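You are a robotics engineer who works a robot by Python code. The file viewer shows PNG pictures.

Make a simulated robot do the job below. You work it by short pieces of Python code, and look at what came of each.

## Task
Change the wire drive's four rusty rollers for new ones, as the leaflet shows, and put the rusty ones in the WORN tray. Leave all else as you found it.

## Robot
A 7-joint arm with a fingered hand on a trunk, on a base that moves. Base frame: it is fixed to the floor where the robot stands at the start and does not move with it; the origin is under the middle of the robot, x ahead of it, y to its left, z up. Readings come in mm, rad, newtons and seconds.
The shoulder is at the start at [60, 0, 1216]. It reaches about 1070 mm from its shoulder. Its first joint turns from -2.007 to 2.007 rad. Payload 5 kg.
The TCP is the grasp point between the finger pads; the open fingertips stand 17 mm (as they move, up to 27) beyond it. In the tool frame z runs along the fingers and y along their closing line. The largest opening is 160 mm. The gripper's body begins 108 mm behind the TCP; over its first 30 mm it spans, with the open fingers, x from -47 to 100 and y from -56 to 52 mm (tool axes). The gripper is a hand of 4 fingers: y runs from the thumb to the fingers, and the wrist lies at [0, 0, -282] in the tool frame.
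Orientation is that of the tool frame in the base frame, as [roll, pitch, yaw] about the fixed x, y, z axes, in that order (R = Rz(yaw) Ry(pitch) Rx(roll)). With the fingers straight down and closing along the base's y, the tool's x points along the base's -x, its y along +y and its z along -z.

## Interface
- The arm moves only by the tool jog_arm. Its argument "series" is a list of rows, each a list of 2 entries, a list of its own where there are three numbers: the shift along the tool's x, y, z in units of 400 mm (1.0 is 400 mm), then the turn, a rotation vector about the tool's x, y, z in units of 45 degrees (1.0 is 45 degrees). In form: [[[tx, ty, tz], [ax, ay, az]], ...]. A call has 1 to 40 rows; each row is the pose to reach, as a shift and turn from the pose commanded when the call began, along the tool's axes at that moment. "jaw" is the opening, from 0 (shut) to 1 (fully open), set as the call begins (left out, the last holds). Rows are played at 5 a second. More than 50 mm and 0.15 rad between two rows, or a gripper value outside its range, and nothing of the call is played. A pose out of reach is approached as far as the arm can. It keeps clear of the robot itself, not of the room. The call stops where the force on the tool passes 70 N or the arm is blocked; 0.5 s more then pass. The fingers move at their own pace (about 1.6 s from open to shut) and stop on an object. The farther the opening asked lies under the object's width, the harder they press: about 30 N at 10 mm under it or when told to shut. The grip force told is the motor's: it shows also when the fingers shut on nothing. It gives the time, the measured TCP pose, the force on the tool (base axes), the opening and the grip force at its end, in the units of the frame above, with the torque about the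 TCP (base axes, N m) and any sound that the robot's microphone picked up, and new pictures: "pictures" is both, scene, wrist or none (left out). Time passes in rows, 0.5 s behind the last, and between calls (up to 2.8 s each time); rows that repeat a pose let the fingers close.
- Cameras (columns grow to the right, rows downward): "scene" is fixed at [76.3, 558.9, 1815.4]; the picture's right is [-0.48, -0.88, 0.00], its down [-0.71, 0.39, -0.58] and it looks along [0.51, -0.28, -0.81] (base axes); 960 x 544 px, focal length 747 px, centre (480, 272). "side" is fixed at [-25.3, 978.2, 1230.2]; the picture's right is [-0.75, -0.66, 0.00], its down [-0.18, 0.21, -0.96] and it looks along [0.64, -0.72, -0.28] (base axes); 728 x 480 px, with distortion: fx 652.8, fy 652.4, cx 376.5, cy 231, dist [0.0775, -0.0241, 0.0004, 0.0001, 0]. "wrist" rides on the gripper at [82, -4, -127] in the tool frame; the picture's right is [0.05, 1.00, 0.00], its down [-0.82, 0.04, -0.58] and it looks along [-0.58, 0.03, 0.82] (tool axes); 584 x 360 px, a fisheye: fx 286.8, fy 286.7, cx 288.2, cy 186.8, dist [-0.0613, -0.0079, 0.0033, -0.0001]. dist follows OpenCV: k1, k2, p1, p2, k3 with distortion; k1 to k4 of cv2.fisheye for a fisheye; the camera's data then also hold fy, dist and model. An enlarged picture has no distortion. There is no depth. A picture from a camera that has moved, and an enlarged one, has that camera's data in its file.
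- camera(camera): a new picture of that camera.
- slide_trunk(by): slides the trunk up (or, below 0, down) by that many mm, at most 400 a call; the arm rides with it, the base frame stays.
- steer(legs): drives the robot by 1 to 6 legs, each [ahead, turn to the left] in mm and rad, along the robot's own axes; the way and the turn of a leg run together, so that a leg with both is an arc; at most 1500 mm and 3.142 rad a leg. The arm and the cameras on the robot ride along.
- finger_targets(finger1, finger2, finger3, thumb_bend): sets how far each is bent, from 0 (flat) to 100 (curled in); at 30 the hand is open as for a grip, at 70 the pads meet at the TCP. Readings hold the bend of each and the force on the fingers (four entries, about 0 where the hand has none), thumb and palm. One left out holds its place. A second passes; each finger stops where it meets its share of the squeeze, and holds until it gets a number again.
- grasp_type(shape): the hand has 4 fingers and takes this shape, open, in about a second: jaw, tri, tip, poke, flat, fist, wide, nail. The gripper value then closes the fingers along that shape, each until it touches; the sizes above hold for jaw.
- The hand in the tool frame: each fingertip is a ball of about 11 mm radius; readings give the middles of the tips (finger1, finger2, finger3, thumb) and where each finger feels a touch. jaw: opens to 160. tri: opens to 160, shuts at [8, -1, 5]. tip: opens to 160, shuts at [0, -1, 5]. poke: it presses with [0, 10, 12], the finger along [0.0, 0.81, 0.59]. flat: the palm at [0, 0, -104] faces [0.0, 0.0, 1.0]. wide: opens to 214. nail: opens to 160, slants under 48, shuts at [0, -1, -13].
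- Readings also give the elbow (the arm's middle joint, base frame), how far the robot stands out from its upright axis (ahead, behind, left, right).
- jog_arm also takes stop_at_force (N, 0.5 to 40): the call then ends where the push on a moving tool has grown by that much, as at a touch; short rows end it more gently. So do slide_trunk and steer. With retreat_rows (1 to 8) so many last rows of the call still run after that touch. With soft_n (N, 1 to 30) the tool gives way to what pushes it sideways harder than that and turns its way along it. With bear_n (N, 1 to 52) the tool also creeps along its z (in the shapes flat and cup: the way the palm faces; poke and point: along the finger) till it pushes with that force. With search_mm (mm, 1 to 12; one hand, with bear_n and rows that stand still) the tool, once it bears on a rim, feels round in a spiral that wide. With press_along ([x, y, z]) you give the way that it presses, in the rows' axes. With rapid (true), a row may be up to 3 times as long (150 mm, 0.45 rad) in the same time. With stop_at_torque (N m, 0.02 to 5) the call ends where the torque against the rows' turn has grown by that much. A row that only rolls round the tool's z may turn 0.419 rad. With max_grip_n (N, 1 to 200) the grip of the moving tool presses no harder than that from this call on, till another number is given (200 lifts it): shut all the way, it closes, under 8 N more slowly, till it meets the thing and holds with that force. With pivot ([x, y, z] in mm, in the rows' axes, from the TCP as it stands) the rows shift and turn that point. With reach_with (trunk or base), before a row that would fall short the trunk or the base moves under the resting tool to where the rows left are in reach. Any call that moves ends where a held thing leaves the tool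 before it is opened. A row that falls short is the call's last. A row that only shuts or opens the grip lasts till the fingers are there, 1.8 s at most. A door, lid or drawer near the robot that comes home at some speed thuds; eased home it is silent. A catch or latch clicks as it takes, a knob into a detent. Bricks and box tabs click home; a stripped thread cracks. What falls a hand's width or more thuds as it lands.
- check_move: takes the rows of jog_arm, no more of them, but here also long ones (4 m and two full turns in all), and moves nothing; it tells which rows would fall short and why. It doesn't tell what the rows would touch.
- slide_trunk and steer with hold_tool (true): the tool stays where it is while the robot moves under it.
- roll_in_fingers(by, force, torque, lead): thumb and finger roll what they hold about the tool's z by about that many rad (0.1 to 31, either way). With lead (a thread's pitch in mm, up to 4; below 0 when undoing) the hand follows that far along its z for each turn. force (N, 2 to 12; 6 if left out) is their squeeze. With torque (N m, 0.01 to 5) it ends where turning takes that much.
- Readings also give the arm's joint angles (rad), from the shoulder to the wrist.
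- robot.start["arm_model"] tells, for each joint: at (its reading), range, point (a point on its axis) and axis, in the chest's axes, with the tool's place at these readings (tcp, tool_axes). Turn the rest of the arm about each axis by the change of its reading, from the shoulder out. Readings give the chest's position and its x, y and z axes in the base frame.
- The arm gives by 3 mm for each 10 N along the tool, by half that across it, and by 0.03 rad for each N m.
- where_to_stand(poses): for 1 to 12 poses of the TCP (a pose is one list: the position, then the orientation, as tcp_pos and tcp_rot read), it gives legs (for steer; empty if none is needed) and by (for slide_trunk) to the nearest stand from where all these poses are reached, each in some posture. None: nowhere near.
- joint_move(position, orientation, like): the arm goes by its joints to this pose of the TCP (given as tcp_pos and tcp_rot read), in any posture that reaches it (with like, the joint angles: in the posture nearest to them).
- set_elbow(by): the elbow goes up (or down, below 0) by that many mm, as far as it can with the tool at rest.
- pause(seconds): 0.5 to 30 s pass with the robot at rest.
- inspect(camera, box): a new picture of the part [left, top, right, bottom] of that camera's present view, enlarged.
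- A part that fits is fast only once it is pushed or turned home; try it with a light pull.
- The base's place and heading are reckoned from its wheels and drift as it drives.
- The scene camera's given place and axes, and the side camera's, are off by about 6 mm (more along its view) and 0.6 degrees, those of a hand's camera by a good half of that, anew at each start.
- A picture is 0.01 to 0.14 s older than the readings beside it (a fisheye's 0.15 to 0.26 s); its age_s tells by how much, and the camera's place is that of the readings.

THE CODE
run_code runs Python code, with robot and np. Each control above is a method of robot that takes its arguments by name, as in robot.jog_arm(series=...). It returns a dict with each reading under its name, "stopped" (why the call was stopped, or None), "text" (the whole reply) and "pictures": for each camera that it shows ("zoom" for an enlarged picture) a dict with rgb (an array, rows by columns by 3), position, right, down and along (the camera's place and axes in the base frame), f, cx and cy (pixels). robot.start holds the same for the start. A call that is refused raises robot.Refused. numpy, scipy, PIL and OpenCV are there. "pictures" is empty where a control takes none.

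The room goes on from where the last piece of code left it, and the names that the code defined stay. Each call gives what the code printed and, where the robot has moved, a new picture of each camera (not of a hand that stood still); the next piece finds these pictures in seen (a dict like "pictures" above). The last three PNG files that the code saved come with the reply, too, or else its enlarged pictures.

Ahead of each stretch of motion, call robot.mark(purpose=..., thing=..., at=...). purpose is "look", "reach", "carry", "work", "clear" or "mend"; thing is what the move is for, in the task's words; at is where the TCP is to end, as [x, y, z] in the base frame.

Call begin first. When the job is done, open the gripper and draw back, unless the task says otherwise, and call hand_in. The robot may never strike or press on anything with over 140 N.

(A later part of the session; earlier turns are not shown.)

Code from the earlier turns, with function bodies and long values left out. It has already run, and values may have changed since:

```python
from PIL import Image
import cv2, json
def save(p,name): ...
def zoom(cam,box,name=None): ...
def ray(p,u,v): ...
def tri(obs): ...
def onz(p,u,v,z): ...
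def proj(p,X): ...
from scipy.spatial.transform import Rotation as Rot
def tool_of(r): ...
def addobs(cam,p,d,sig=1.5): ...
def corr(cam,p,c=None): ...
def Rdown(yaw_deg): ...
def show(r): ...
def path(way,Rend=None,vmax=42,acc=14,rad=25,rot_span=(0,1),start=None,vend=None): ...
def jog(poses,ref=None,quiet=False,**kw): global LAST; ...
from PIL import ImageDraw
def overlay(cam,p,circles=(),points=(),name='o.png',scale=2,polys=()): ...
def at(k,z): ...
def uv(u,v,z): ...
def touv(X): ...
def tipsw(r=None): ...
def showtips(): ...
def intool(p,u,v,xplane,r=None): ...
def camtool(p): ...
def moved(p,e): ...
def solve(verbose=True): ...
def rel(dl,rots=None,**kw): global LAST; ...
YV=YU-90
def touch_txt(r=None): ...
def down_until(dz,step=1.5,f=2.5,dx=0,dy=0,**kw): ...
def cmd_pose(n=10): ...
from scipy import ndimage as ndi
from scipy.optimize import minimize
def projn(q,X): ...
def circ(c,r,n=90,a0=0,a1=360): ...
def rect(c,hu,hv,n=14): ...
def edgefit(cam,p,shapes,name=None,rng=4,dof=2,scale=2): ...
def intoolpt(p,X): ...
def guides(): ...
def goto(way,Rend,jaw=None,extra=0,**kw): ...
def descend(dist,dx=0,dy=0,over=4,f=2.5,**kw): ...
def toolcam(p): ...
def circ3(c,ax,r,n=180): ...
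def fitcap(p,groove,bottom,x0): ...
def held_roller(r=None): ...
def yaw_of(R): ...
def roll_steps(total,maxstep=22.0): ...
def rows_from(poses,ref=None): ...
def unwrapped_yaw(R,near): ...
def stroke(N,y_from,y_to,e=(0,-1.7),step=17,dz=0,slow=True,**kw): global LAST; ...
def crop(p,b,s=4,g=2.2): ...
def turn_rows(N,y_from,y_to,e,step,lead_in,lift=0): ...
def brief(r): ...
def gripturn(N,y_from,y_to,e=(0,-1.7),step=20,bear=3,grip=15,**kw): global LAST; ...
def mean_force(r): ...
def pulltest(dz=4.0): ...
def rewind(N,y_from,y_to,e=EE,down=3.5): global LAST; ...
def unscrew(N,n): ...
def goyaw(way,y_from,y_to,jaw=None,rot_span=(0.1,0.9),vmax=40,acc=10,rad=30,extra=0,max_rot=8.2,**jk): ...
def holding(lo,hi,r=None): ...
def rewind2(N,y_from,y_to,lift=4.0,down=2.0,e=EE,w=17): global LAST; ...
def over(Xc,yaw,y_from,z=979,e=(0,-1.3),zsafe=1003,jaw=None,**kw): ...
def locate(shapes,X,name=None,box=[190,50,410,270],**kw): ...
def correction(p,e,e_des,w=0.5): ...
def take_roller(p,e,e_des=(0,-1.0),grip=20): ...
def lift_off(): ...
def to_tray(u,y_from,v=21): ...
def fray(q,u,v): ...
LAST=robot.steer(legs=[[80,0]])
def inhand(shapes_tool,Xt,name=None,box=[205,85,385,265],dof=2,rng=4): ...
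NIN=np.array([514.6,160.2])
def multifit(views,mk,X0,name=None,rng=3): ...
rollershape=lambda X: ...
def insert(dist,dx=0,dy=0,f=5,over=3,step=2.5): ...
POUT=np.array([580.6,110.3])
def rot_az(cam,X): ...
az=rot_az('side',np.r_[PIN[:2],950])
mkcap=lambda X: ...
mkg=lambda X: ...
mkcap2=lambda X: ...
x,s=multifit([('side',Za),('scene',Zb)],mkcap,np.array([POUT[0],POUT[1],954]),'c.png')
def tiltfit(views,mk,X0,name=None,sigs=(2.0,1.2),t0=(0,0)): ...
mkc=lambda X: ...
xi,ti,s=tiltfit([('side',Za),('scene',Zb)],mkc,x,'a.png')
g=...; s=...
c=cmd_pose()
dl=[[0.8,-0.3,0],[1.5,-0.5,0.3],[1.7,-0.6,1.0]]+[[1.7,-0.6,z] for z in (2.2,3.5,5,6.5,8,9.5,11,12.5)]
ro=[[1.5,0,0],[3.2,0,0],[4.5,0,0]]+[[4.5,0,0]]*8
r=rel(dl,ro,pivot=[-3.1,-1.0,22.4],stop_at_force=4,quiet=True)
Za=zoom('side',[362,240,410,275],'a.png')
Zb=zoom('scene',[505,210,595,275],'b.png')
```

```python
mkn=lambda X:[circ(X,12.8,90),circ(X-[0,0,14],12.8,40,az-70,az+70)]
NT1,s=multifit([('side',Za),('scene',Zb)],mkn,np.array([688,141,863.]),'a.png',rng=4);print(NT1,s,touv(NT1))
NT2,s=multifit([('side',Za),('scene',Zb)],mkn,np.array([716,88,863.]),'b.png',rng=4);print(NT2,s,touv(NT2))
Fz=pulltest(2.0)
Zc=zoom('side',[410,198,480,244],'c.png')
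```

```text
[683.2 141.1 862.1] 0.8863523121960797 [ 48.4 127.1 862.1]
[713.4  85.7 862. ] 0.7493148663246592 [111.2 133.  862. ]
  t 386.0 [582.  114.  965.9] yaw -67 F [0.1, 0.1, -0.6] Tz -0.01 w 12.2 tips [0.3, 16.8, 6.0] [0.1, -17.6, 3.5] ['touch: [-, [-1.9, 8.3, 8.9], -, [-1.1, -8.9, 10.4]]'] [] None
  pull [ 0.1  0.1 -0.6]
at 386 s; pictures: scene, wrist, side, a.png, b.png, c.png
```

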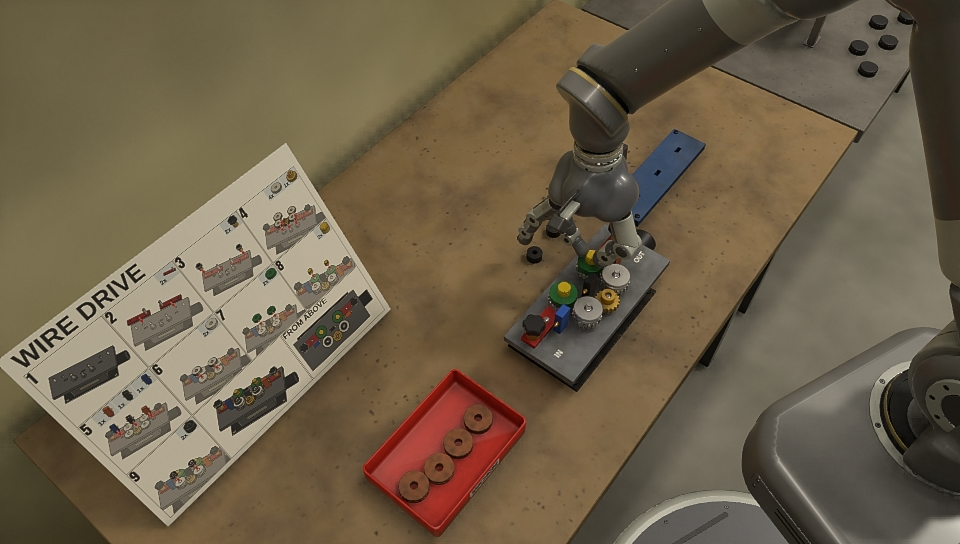

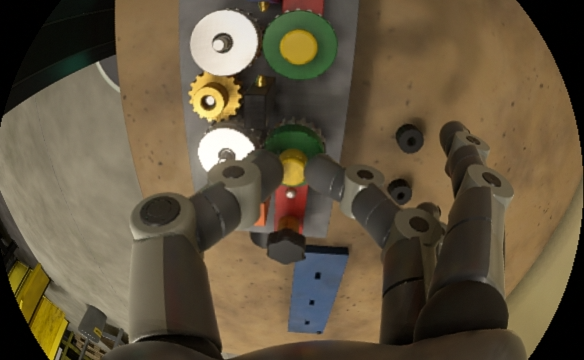

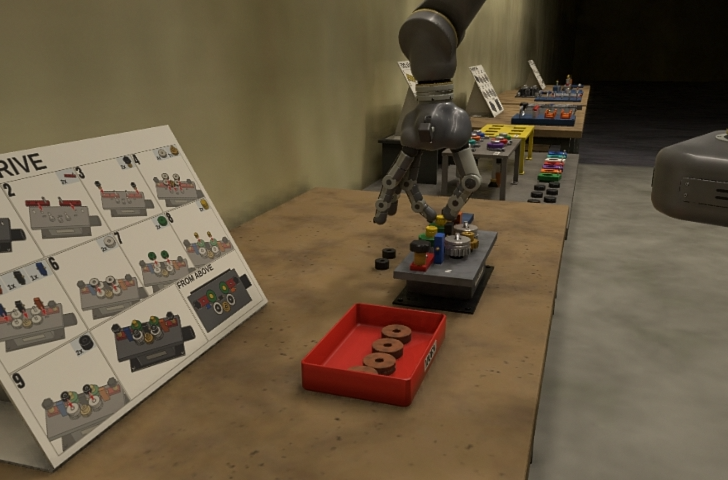

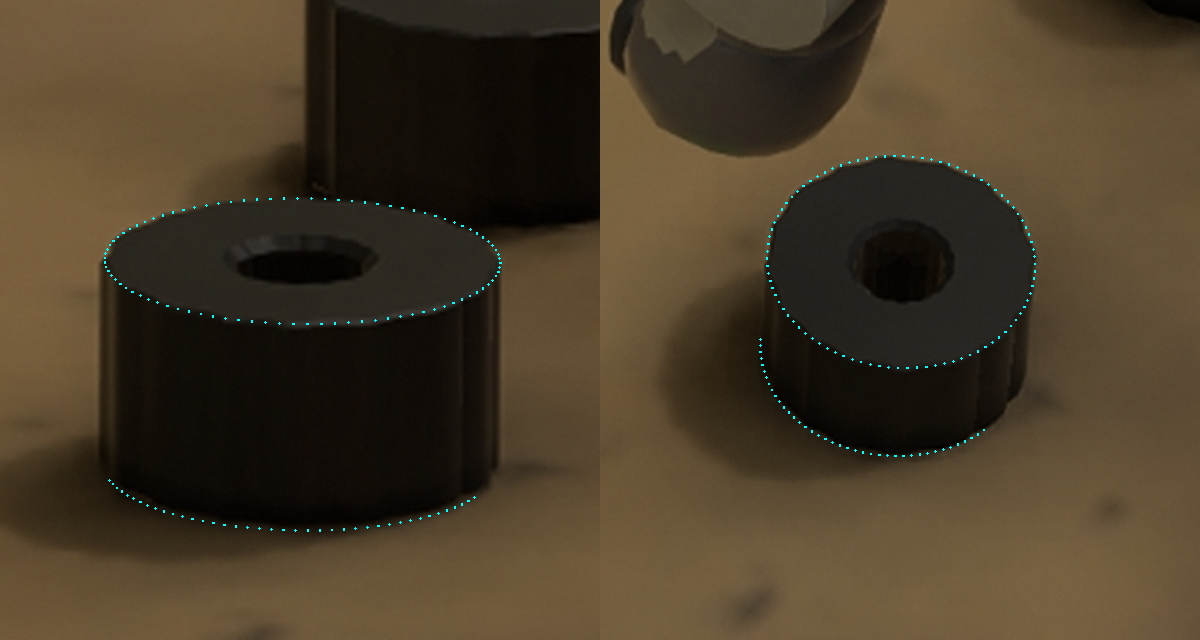

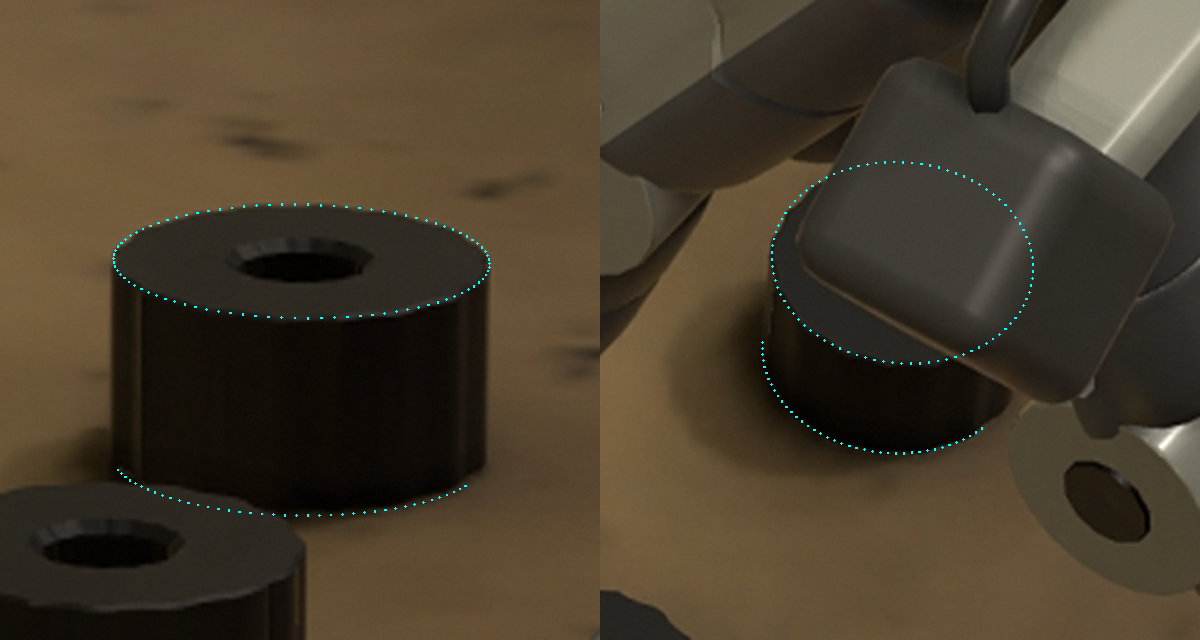

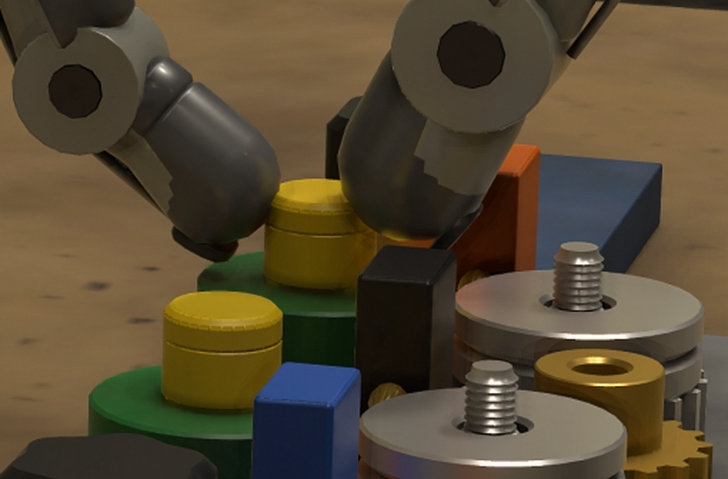

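```python
X=np.r_[NT1[:2],892]-Rdown(YV)@np.array([0,-1.0,0])
robot.mark(purpose='reach',thing='first black nut',at=[float(a) for a in X])
P=cmd_pose()[0]
r=goyaw([[P[0],P[1],998],[X[0],X[1],998],X],YV,YV,jaw=16/160,quiet=True,rot_span=(0.1,0.6));brief(r)
e,s,p=locate([circ(NT1,12.8),circ(NT1,5.2,40)],NT1,'a.png',box=[220,70,380,230])
d,dz=correction(p,e,(0,-1.0))
Za=zoom('side',[350,235,420,281],'b.png')
```

```text
rows 10
  t 388.3 [684.4 141.9 891. ] yaw -67 F [0.1, -0.4, -0.8] Tz -0.01 w 16.7 tips [0.2, 19.1, 6.1] [0.6, -20.5, 3.9] [] [] None
  d [2.7 1.5 0. ] score 0.80 in tool [ 1.3 -0.1 29. ] world [685.8 142.6 862.1]
  meas [ 1.3 -0.1 29. ] cmd [-0.   2.3 29.6] corr [0.6 2.1]
at 388 s; pictures: scene, wrist, side, a.png, b.png
```

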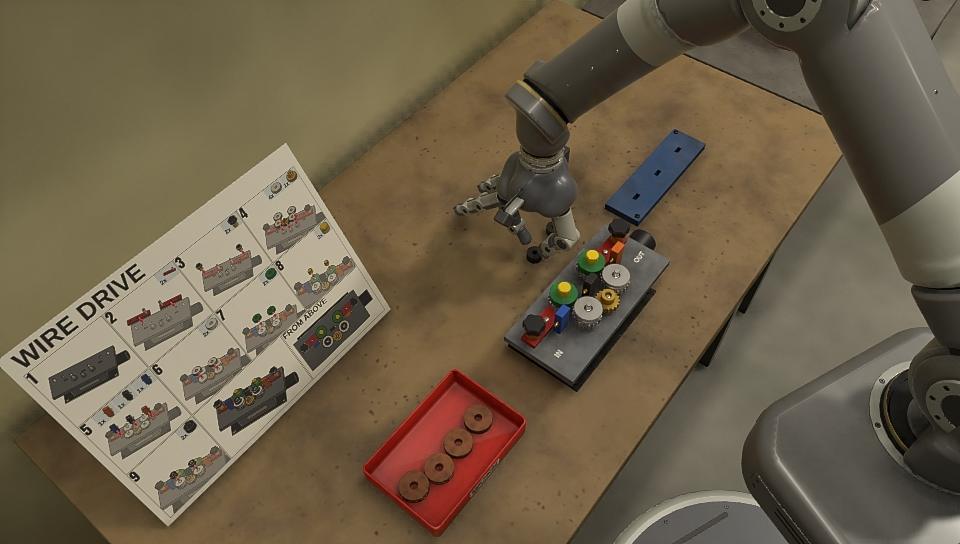

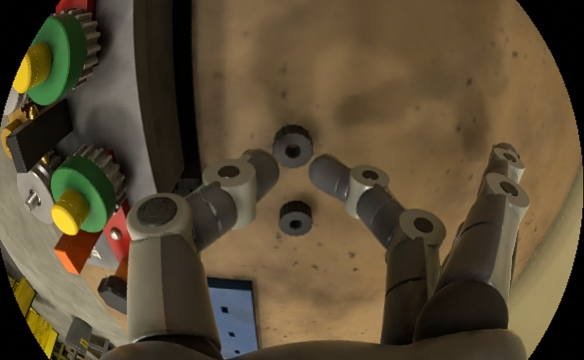

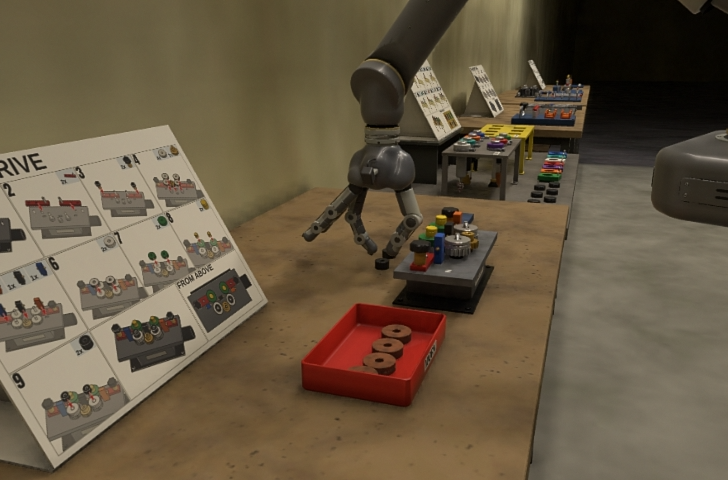

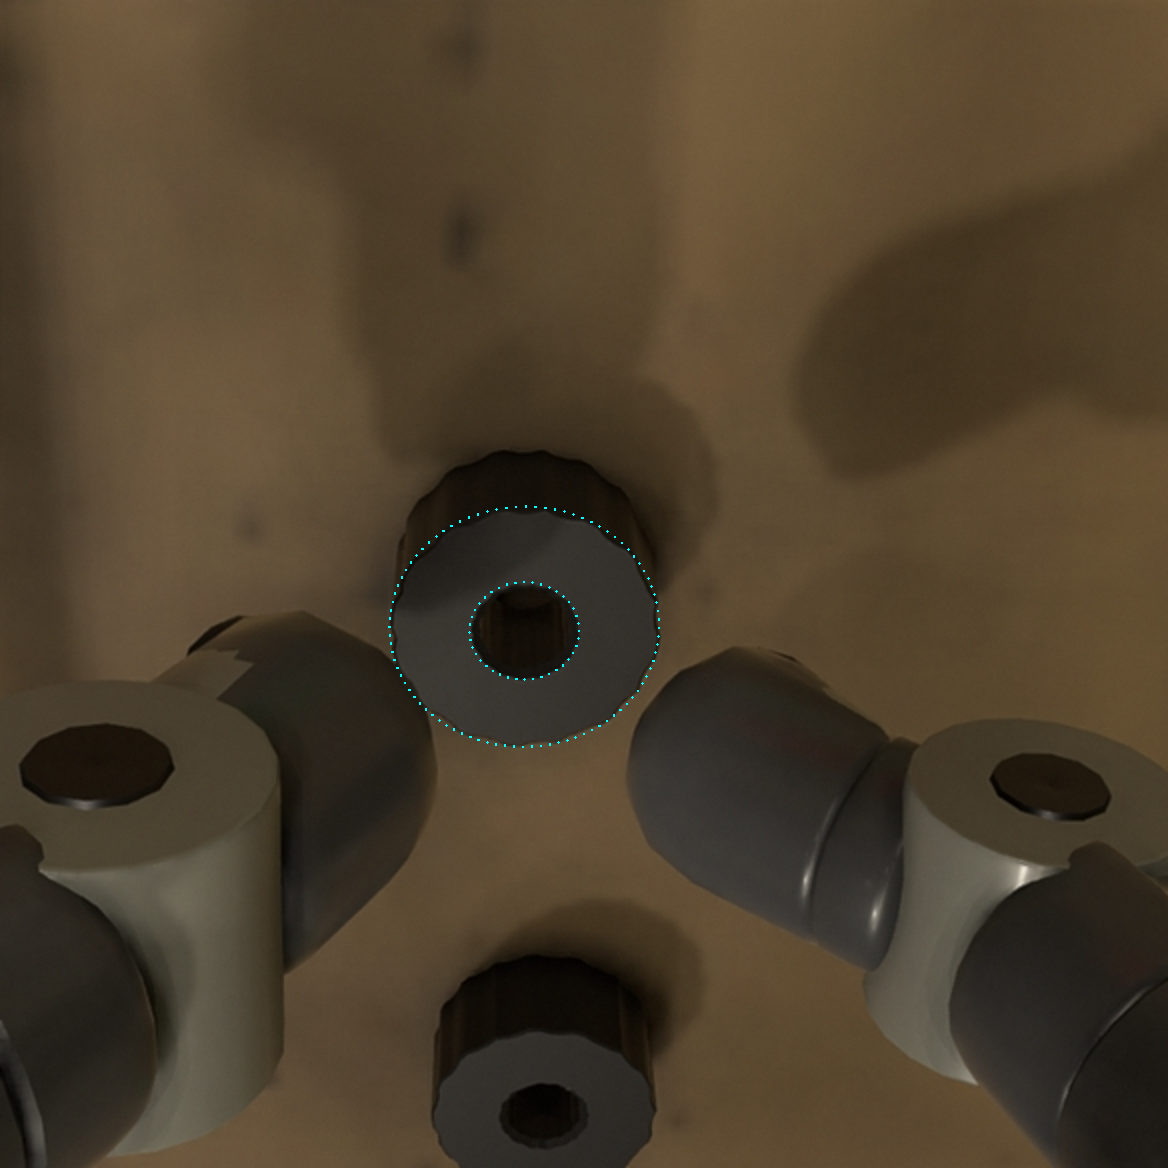

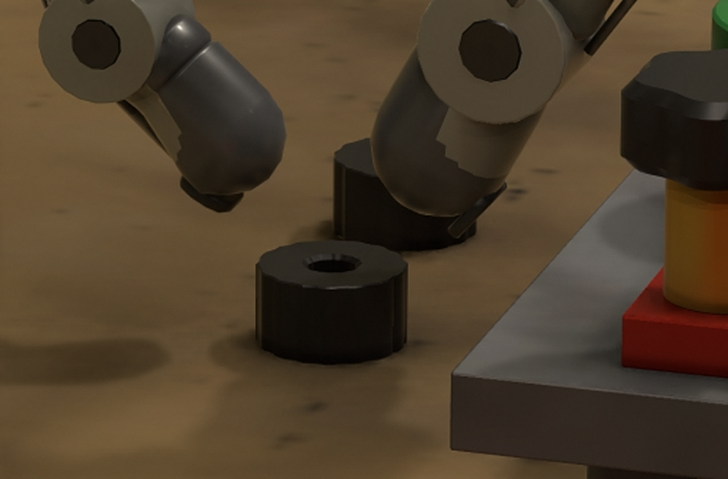

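```python
robot.mark(purpose='reach',thing='first black nut',at=[684.8,143,877])
r=descend(15.5,0.6,1.4,over=3,f=2.5,quiet=True);brief(r)
e,s,p=locate([circ(NT1+[2,1,0],12.7,40,YV+180-50,YV+180+50),circ(NT1+[2,1,0],12.7,40,YV-50,YV+50),circ(NT1+[2,1,0],5.2,40)],NT1+[2,1,0],'a.png',box=[220,80,380,240],dof=3)
Za=zoom('side',[350,235,420,281],'b.png')
```

```text
t 390.3 [684.8 143.5 877.8] yaw -67 F [-0.6, -0.7, 2.5] Tz 0.0 w 15.5 tips [0.2, 19.1, 6.1] [0.1, -20.2, 4.1] ['touch: [-, -, -, [-2.2, -14.1, 14.2]]'] [] stopped in row 7: the force on the tool changed by as much as was asked; the commanded pose now lies on the row's line, as far along as the tool got
  d [-0.3 -1.7  0.3] score 0.82 in tool [-1.6 -1.1 14.2] world [684.8 140.3 862.5]
at 390 s; pictures: scene, wrist, side, a.png, b.png
```

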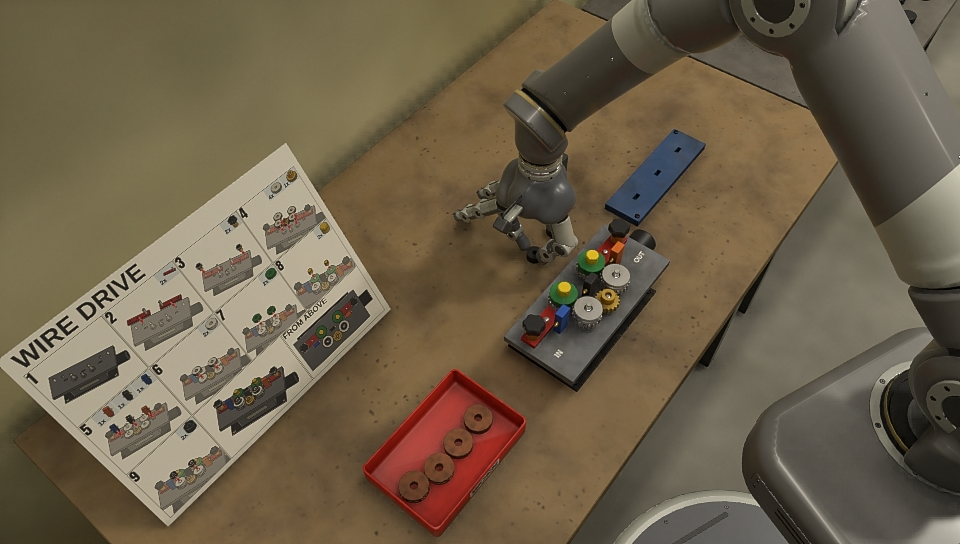

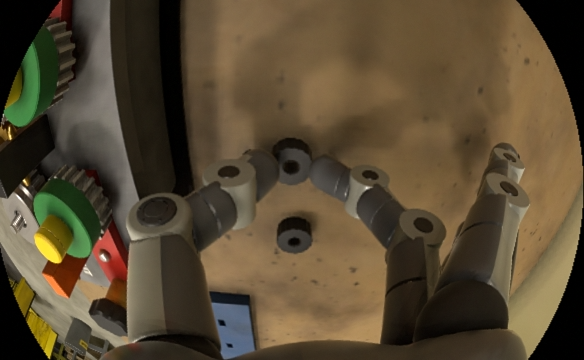

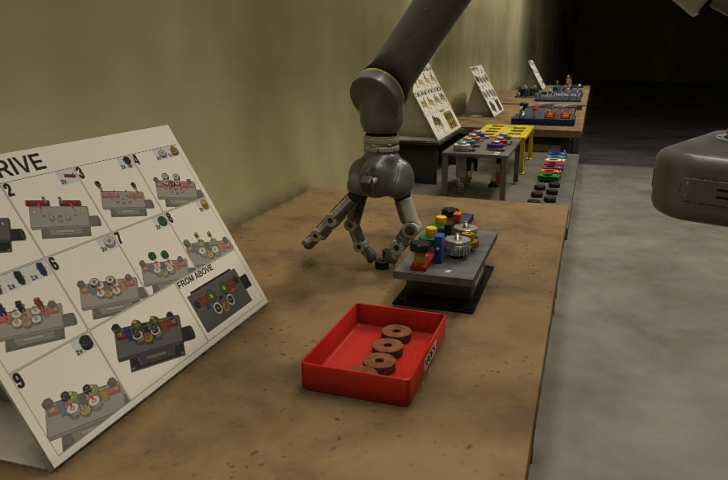

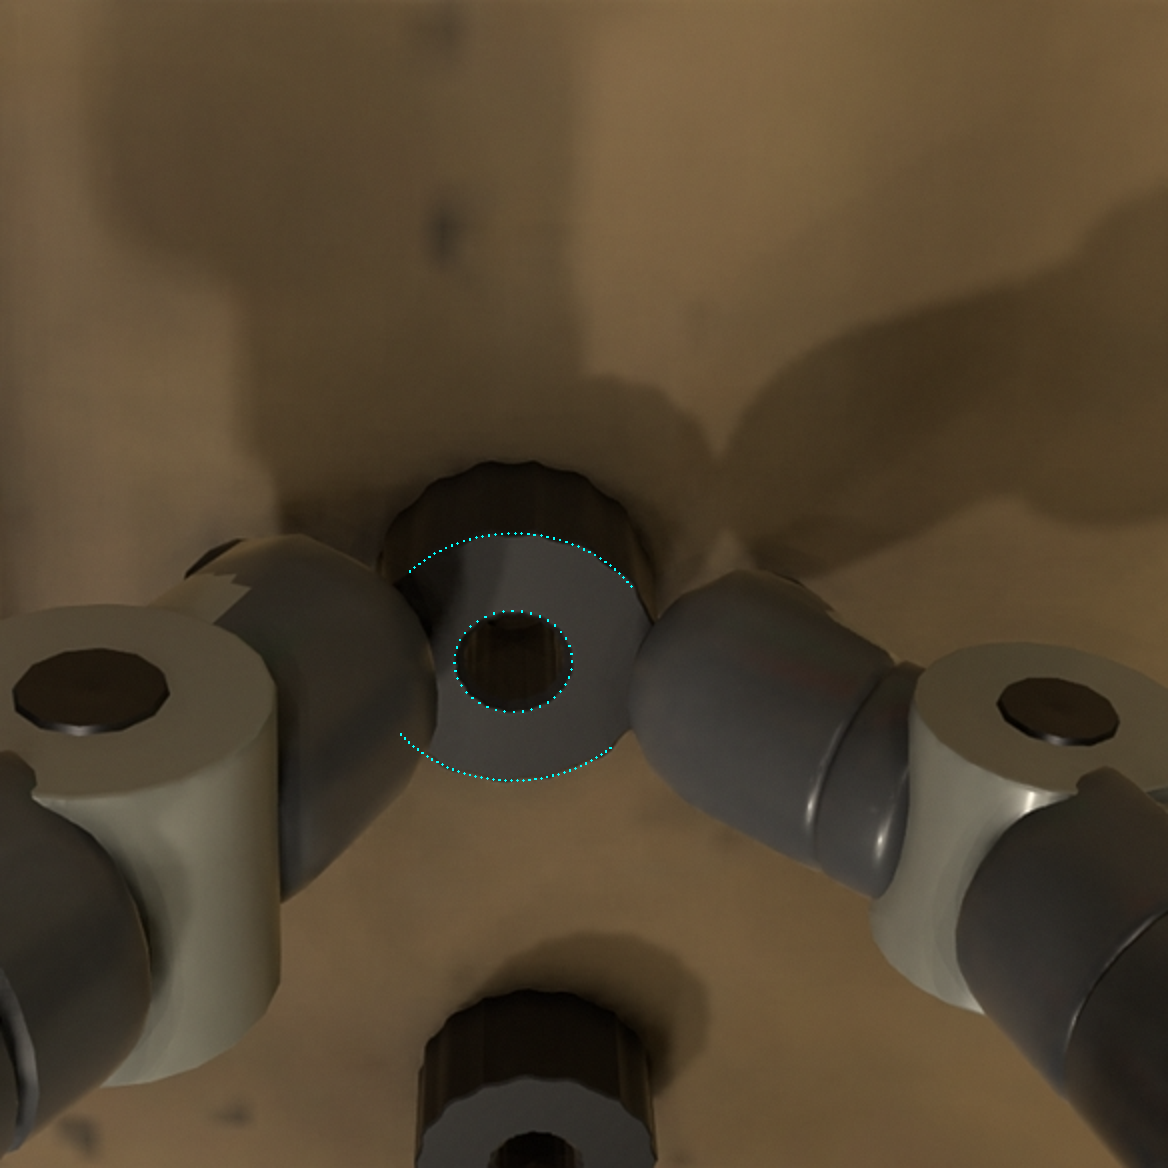

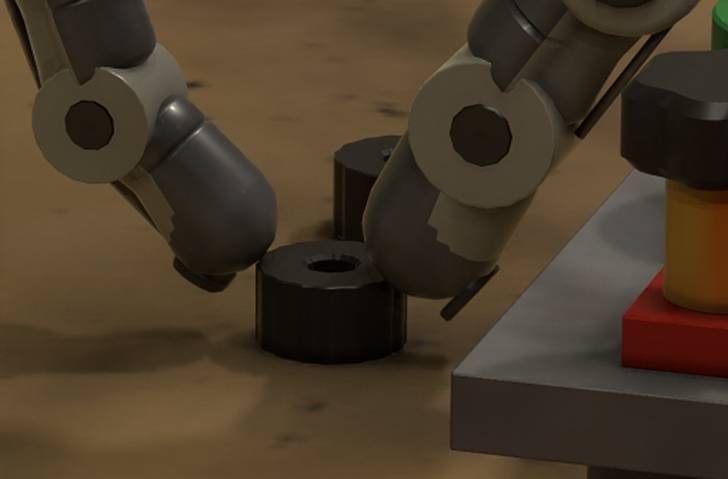

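```python
robot.mark(purpose='work',thing='first black nut: grip',at=[685,142.6,880])
r=rel([[-0.8,0,0]]*6,jaw=0,max_grip_n=15,bear_n=3,quiet=True);brief(r);print(r['finger forces'],holding(22,30))
p=zoom('wrist',[220,80,380,240],'a.png');Za=zoom('side',[350,235,420,281],'b.png')
```

```text
t 392.0 [686.6 143.4 879.4] yaw -67 F [-0.1, 0.5, 3.4] Tz 0.0 w 9.9 tips [0.1, 13.6, 5.2] [-0.2, -14.0, 3.6] ['touch: [-, [-2.0, 9.6, 16.1], -, [-0.5, -14.4, 16.4]]'] [] None
[0.0, 8.0, 0.0, 0.1, 8.5, 0.0] True
at 392 s; pictures: scene, wrist, side, a.png, b.png
```

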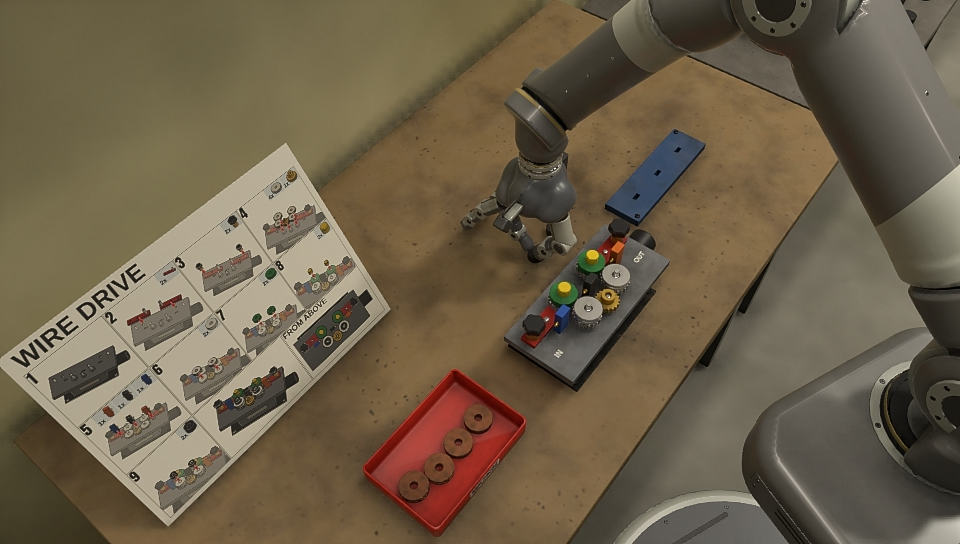

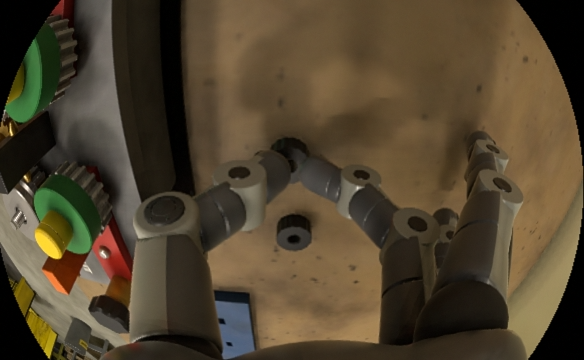

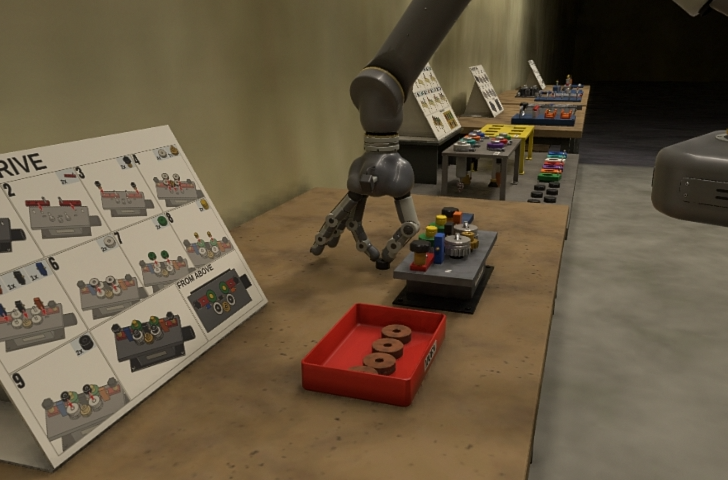

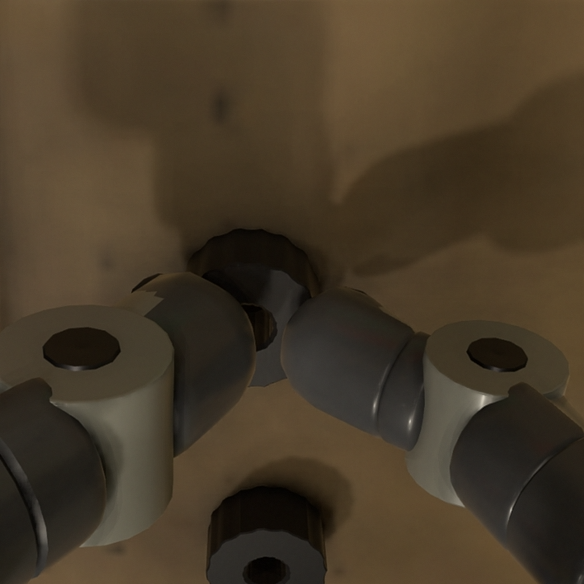

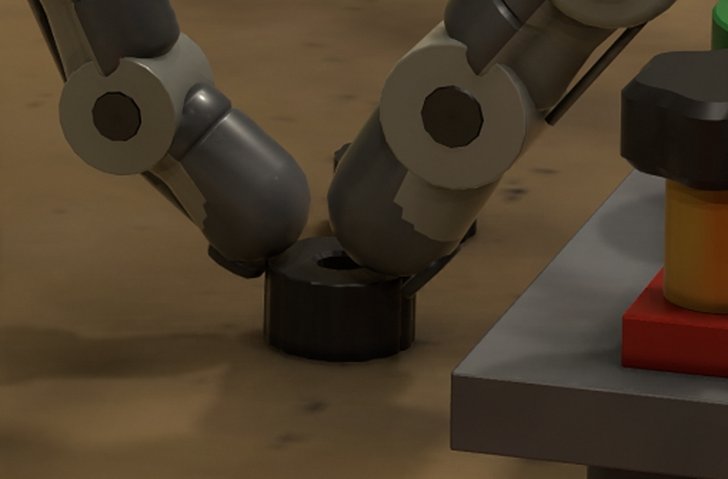

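```python
X=np.r_[NIN[:2],987]-Rdown(90)@np.array([-1.0,-2.2,0])
robot.mark(purpose='carry',thing='first black nut to the IN stud',at=[float(a) for a in X])
r=rel([[0,0,-3],[0,0,-9],[0,0,-17]],quiet=True);brief(r);print(r['finger forces']);assert holding(22,30)
P=cmd_pose()[0]
r=goyaw([[P[0],P[1],1005],[X[0],X[1],1005],X],YV,90,quiet=True,rot_span=(0.3,0.96),vmax=35,acc=8);brief(r);print(r['joints'] if 'joints' in r else r.keys())
Za=zoom('side',[425,200,495,246],'a.png');Zb=zoom('scene',[550,275,630,335],'b.png');p=zoom('wrist',[220,70,380,230],'c.png')
```

```text
t 393.1 [686.  141.3 894.6] yaw -67 F [-0.6, -0.2, -0.5] Tz 0.0 w 8.1 tips [0.1, 12.1, 5.9] [-0.3, -14.9, 3.0] ['touch: [-, [-2.3, 8.6, 15.3], -, [-1.6, -15.7, 17.5]]'] [] None
[0.0, 2.9, 0.0, 0.0, 3.6, 0.0]
Traceback (most recent call last):
  File "code106", line 3, in <module>
    r=rel([[0,0,-3],[0,0,-9],[0,0,-17]],quiet=True);brief(r);print(r['finger forces']);assert holding(22,30)
                                                                                              ~~~~~~~^^^^^^^
AssertionError
at 393 s; pictures: scene, wrist, side
```

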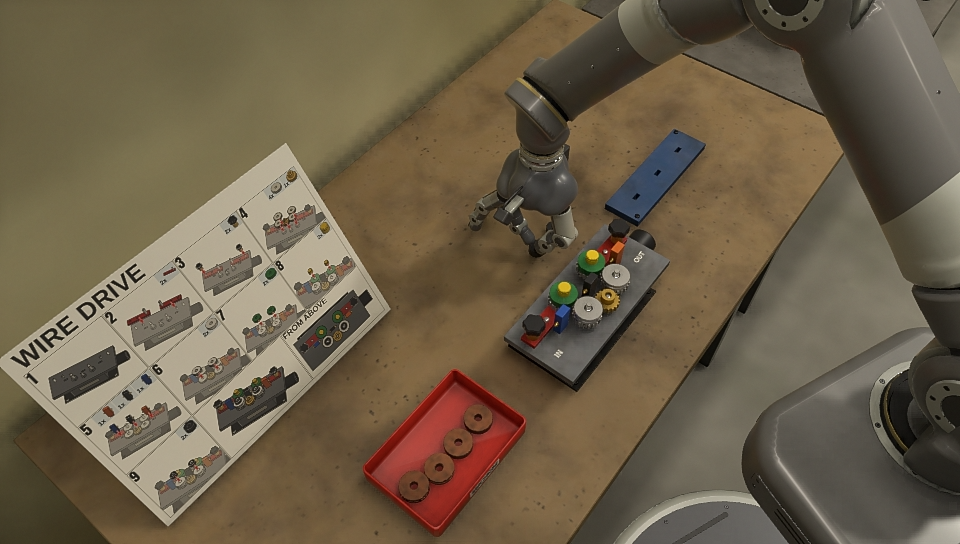

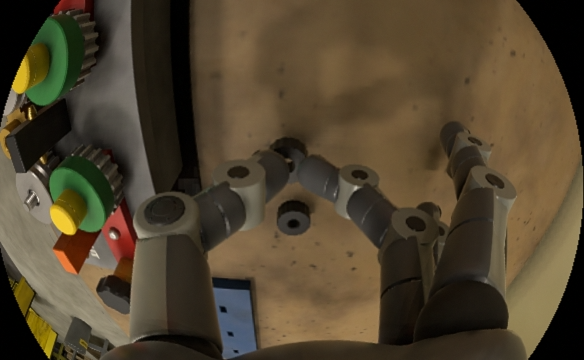

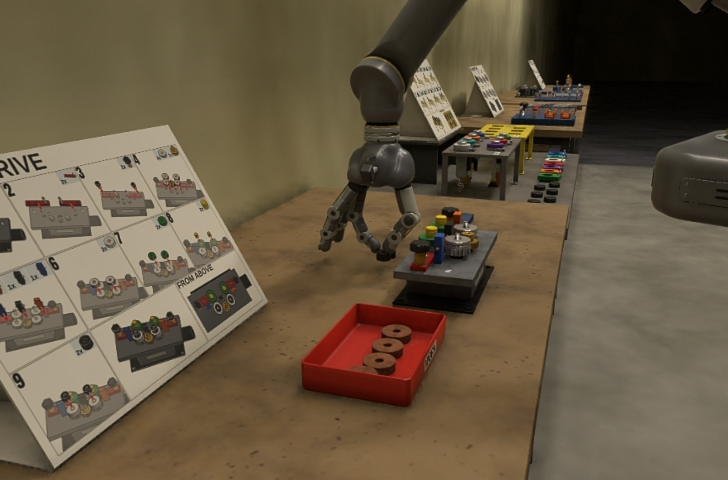

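```python
p=zoom('wrist',[220,80,380,240],'a.png');Za=zoom('side',[350,228,420,274],'b.png');Zb=zoom('scene',[500,222,580,282],'c.png')
print(LAST['text'])
```

```text
time_s: 393.1
tcp_pos: [686.0, 141.3, 894.6]
tcp_rot: [-3.138, -0.004, 1.975]
contact_force: [-0.6, -0.2, -0.5]
ft_torque: [0.03, 0.04, 0.0]
width: 8.1
gripper_force: 6.7
shape: tip
bend: [27.0, 70.0, 27.0, 68.0]
finger forces: [0.0, 2.9, 0.0, 0.0, 3.6, 0.0]
fingertips: [[30.8, 94.5, 5.3], [0.1, 12.1, 5.9], [-29.9, 93.8, 5.0], [-0.3, -14.9, 3.0]]
touch: [-, [-2.3, 8.6, 15.3], -, [-1.6, -15.7, 17.5]]
joint angles: [-0.18, 0.77, 0.096, 1.73, -0.302, 0.757, -0.267]
elbow: [432.5, 55.6, 1466.6]
joints allow a turn about the tool's z of: [4.712, -3.142]
trunk travel left (down, up): [-825.0, 165.0]
robot x, y, heading: [79.2, -0.7, 0.003]
stands out: [720.0, 302.0, 345.0, 345.0]
chest position: [80.7, 0.7, 1215.7]
chest axes: [[1.0, -0.0004, -0.0002], [0.0004, 1.0, -0.0002], [0.0002, 0.0002, 1.0]]
at 393 s; pictures: a.png, b.png, c.png
```

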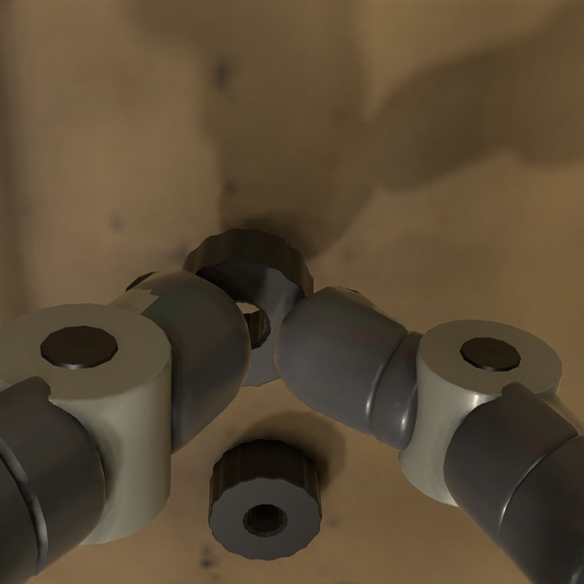

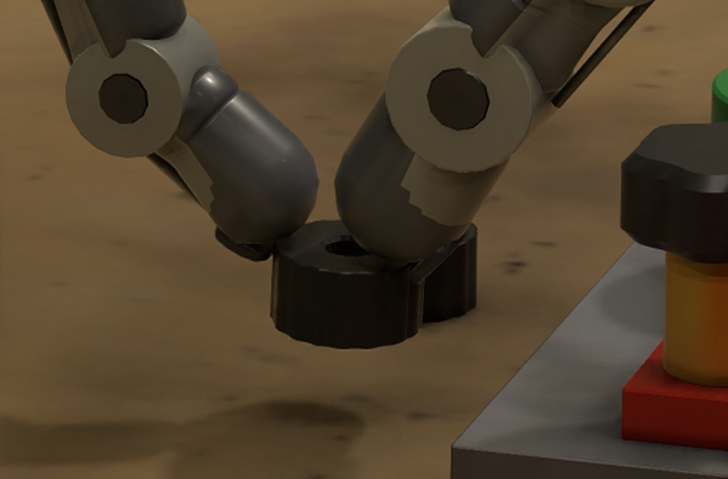

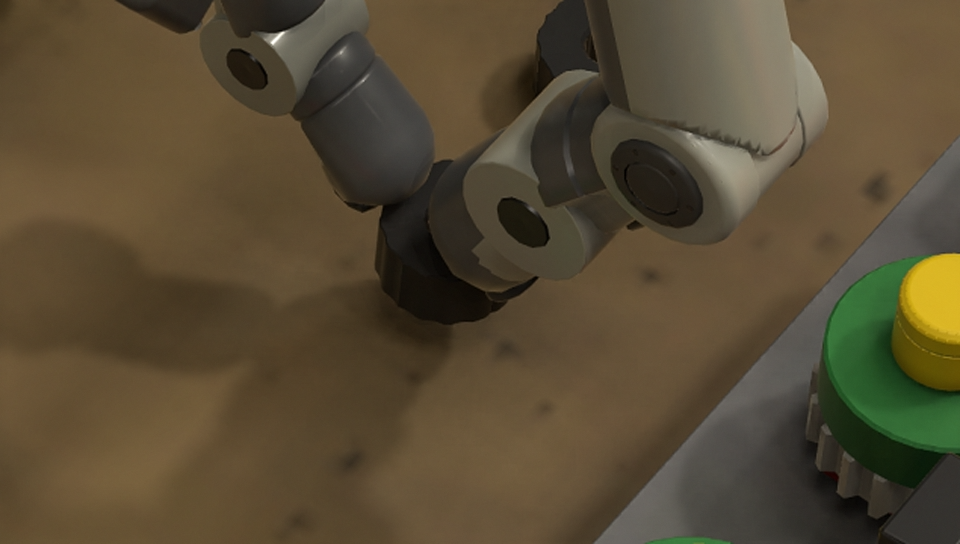

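```python
A0=np.asarray(p['rgb']).astype(float)
r=robot.pause(seconds=1.5);LAST=r;brief(r);print(r['finger forces'],r['gripper_force'])
p2=zoom('wrist',[220,80,380,240],'a.png');Za=zoom('side',[350,228,420,274],'b.png')
A1=np.asarray(p2['rgb']).astype(float)
g0=A0[220:390,195:315].mean(2).astype(np.float32);g1=A1[220:390,195:315].mean(2).astype(np.float32)
print(cv2.phaseCorrelate(g0,g1))
```

```text
t 394.6 [686.  141.3 894.5] yaw -67 F [-0.3, -0.4, 0.1] Tz 0.02 w 8.1 tips [0.1, 12.1, 5.9] [-0.3, -14.9, 3.0] ['touch: [-, [-2.6, 8.5, 16.1], -, [-1.0, -16.1, 16.7]]'] [] None
[0.0, 2.9, 0.1, 0.0, 3.5, 0.0] 6.9
((-0.06507226090209173, 0.007328033336023054), 0.9565052587014657)
at 395 s; pictures: scene, wrist, side, a.png, b.png
```

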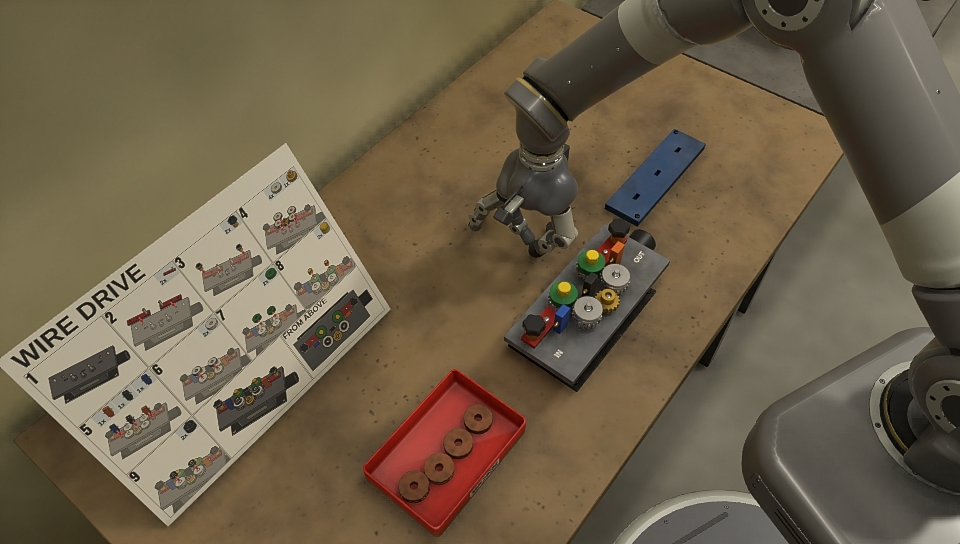

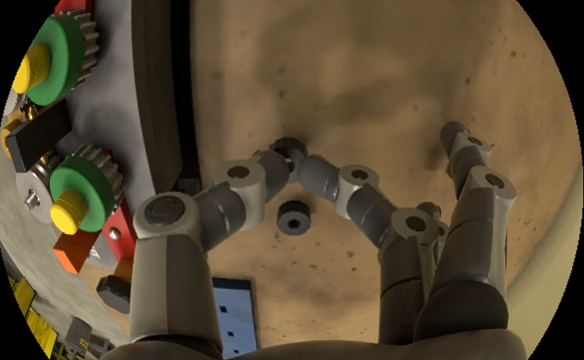

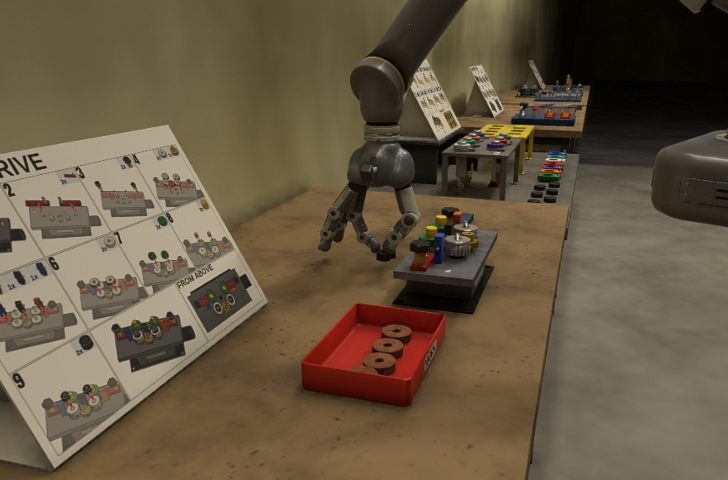

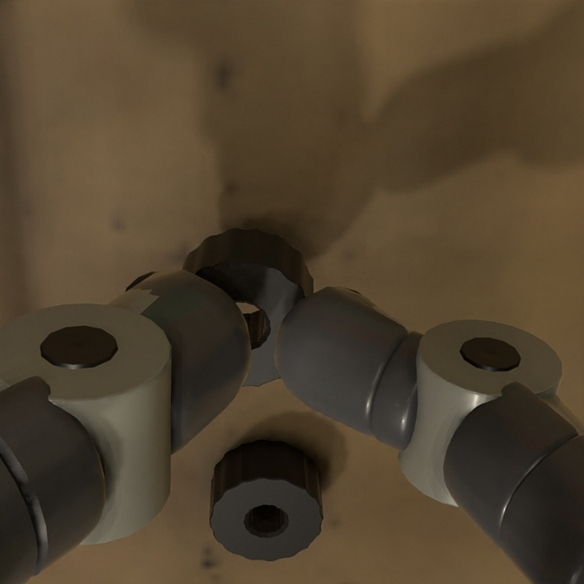

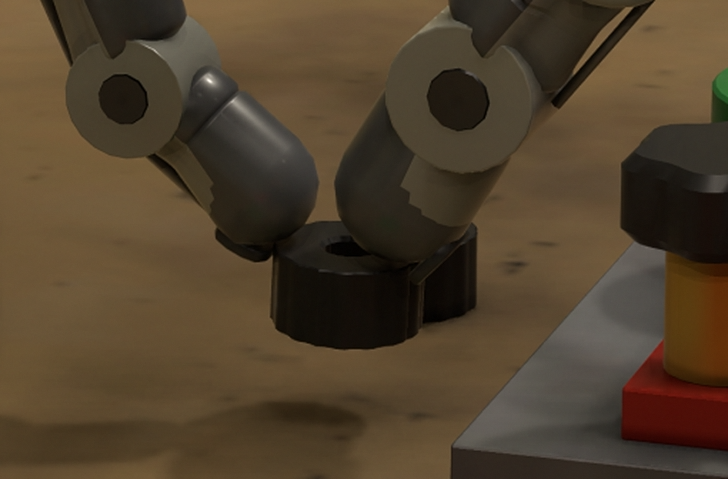

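```python
X=np.r_[NIN[:2],987]-Rdown(90)@np.array([-1.6,-2.7,0])
robot.mark(purpose='carry',thing='first black nut to the IN stud',at=[float(a) for a in X])
P=cmd_pose()[0]
r=goyaw([[P[0],P[1],1005],[X[0],X[1],1005],X],YV,90,quiet=True,rot_span=(0.3,0.96),vmax=30,acc=6);brief(r);print(r['finger forces'])
Za=zoom('side',[425,200,495,246],'a.png');Zb=zoom('scene',[550,275,630,335],'b.png');p=zoom('wrist',[220,70,380,230],'c.png')
```

```text
rows 28
  t 400.6 [512.2 158.6 986.4] yaw 90 F [0.8, -0.3, 0.5] Tz -0.02 w 8.0 tips [0.3, 10.6, 4.6] [0.8, -15.0, 4.6] ['touch: [-, [-3.1, 8.6, 15.2], -, [-0.7, -17.1, 18.1]]'] [] None
[0.0, 3.1, 0.0, 0.0, 3.7, 0.0]
at 401 s; pictures: scene, wrist, side, a.png, b.png, c.png
```

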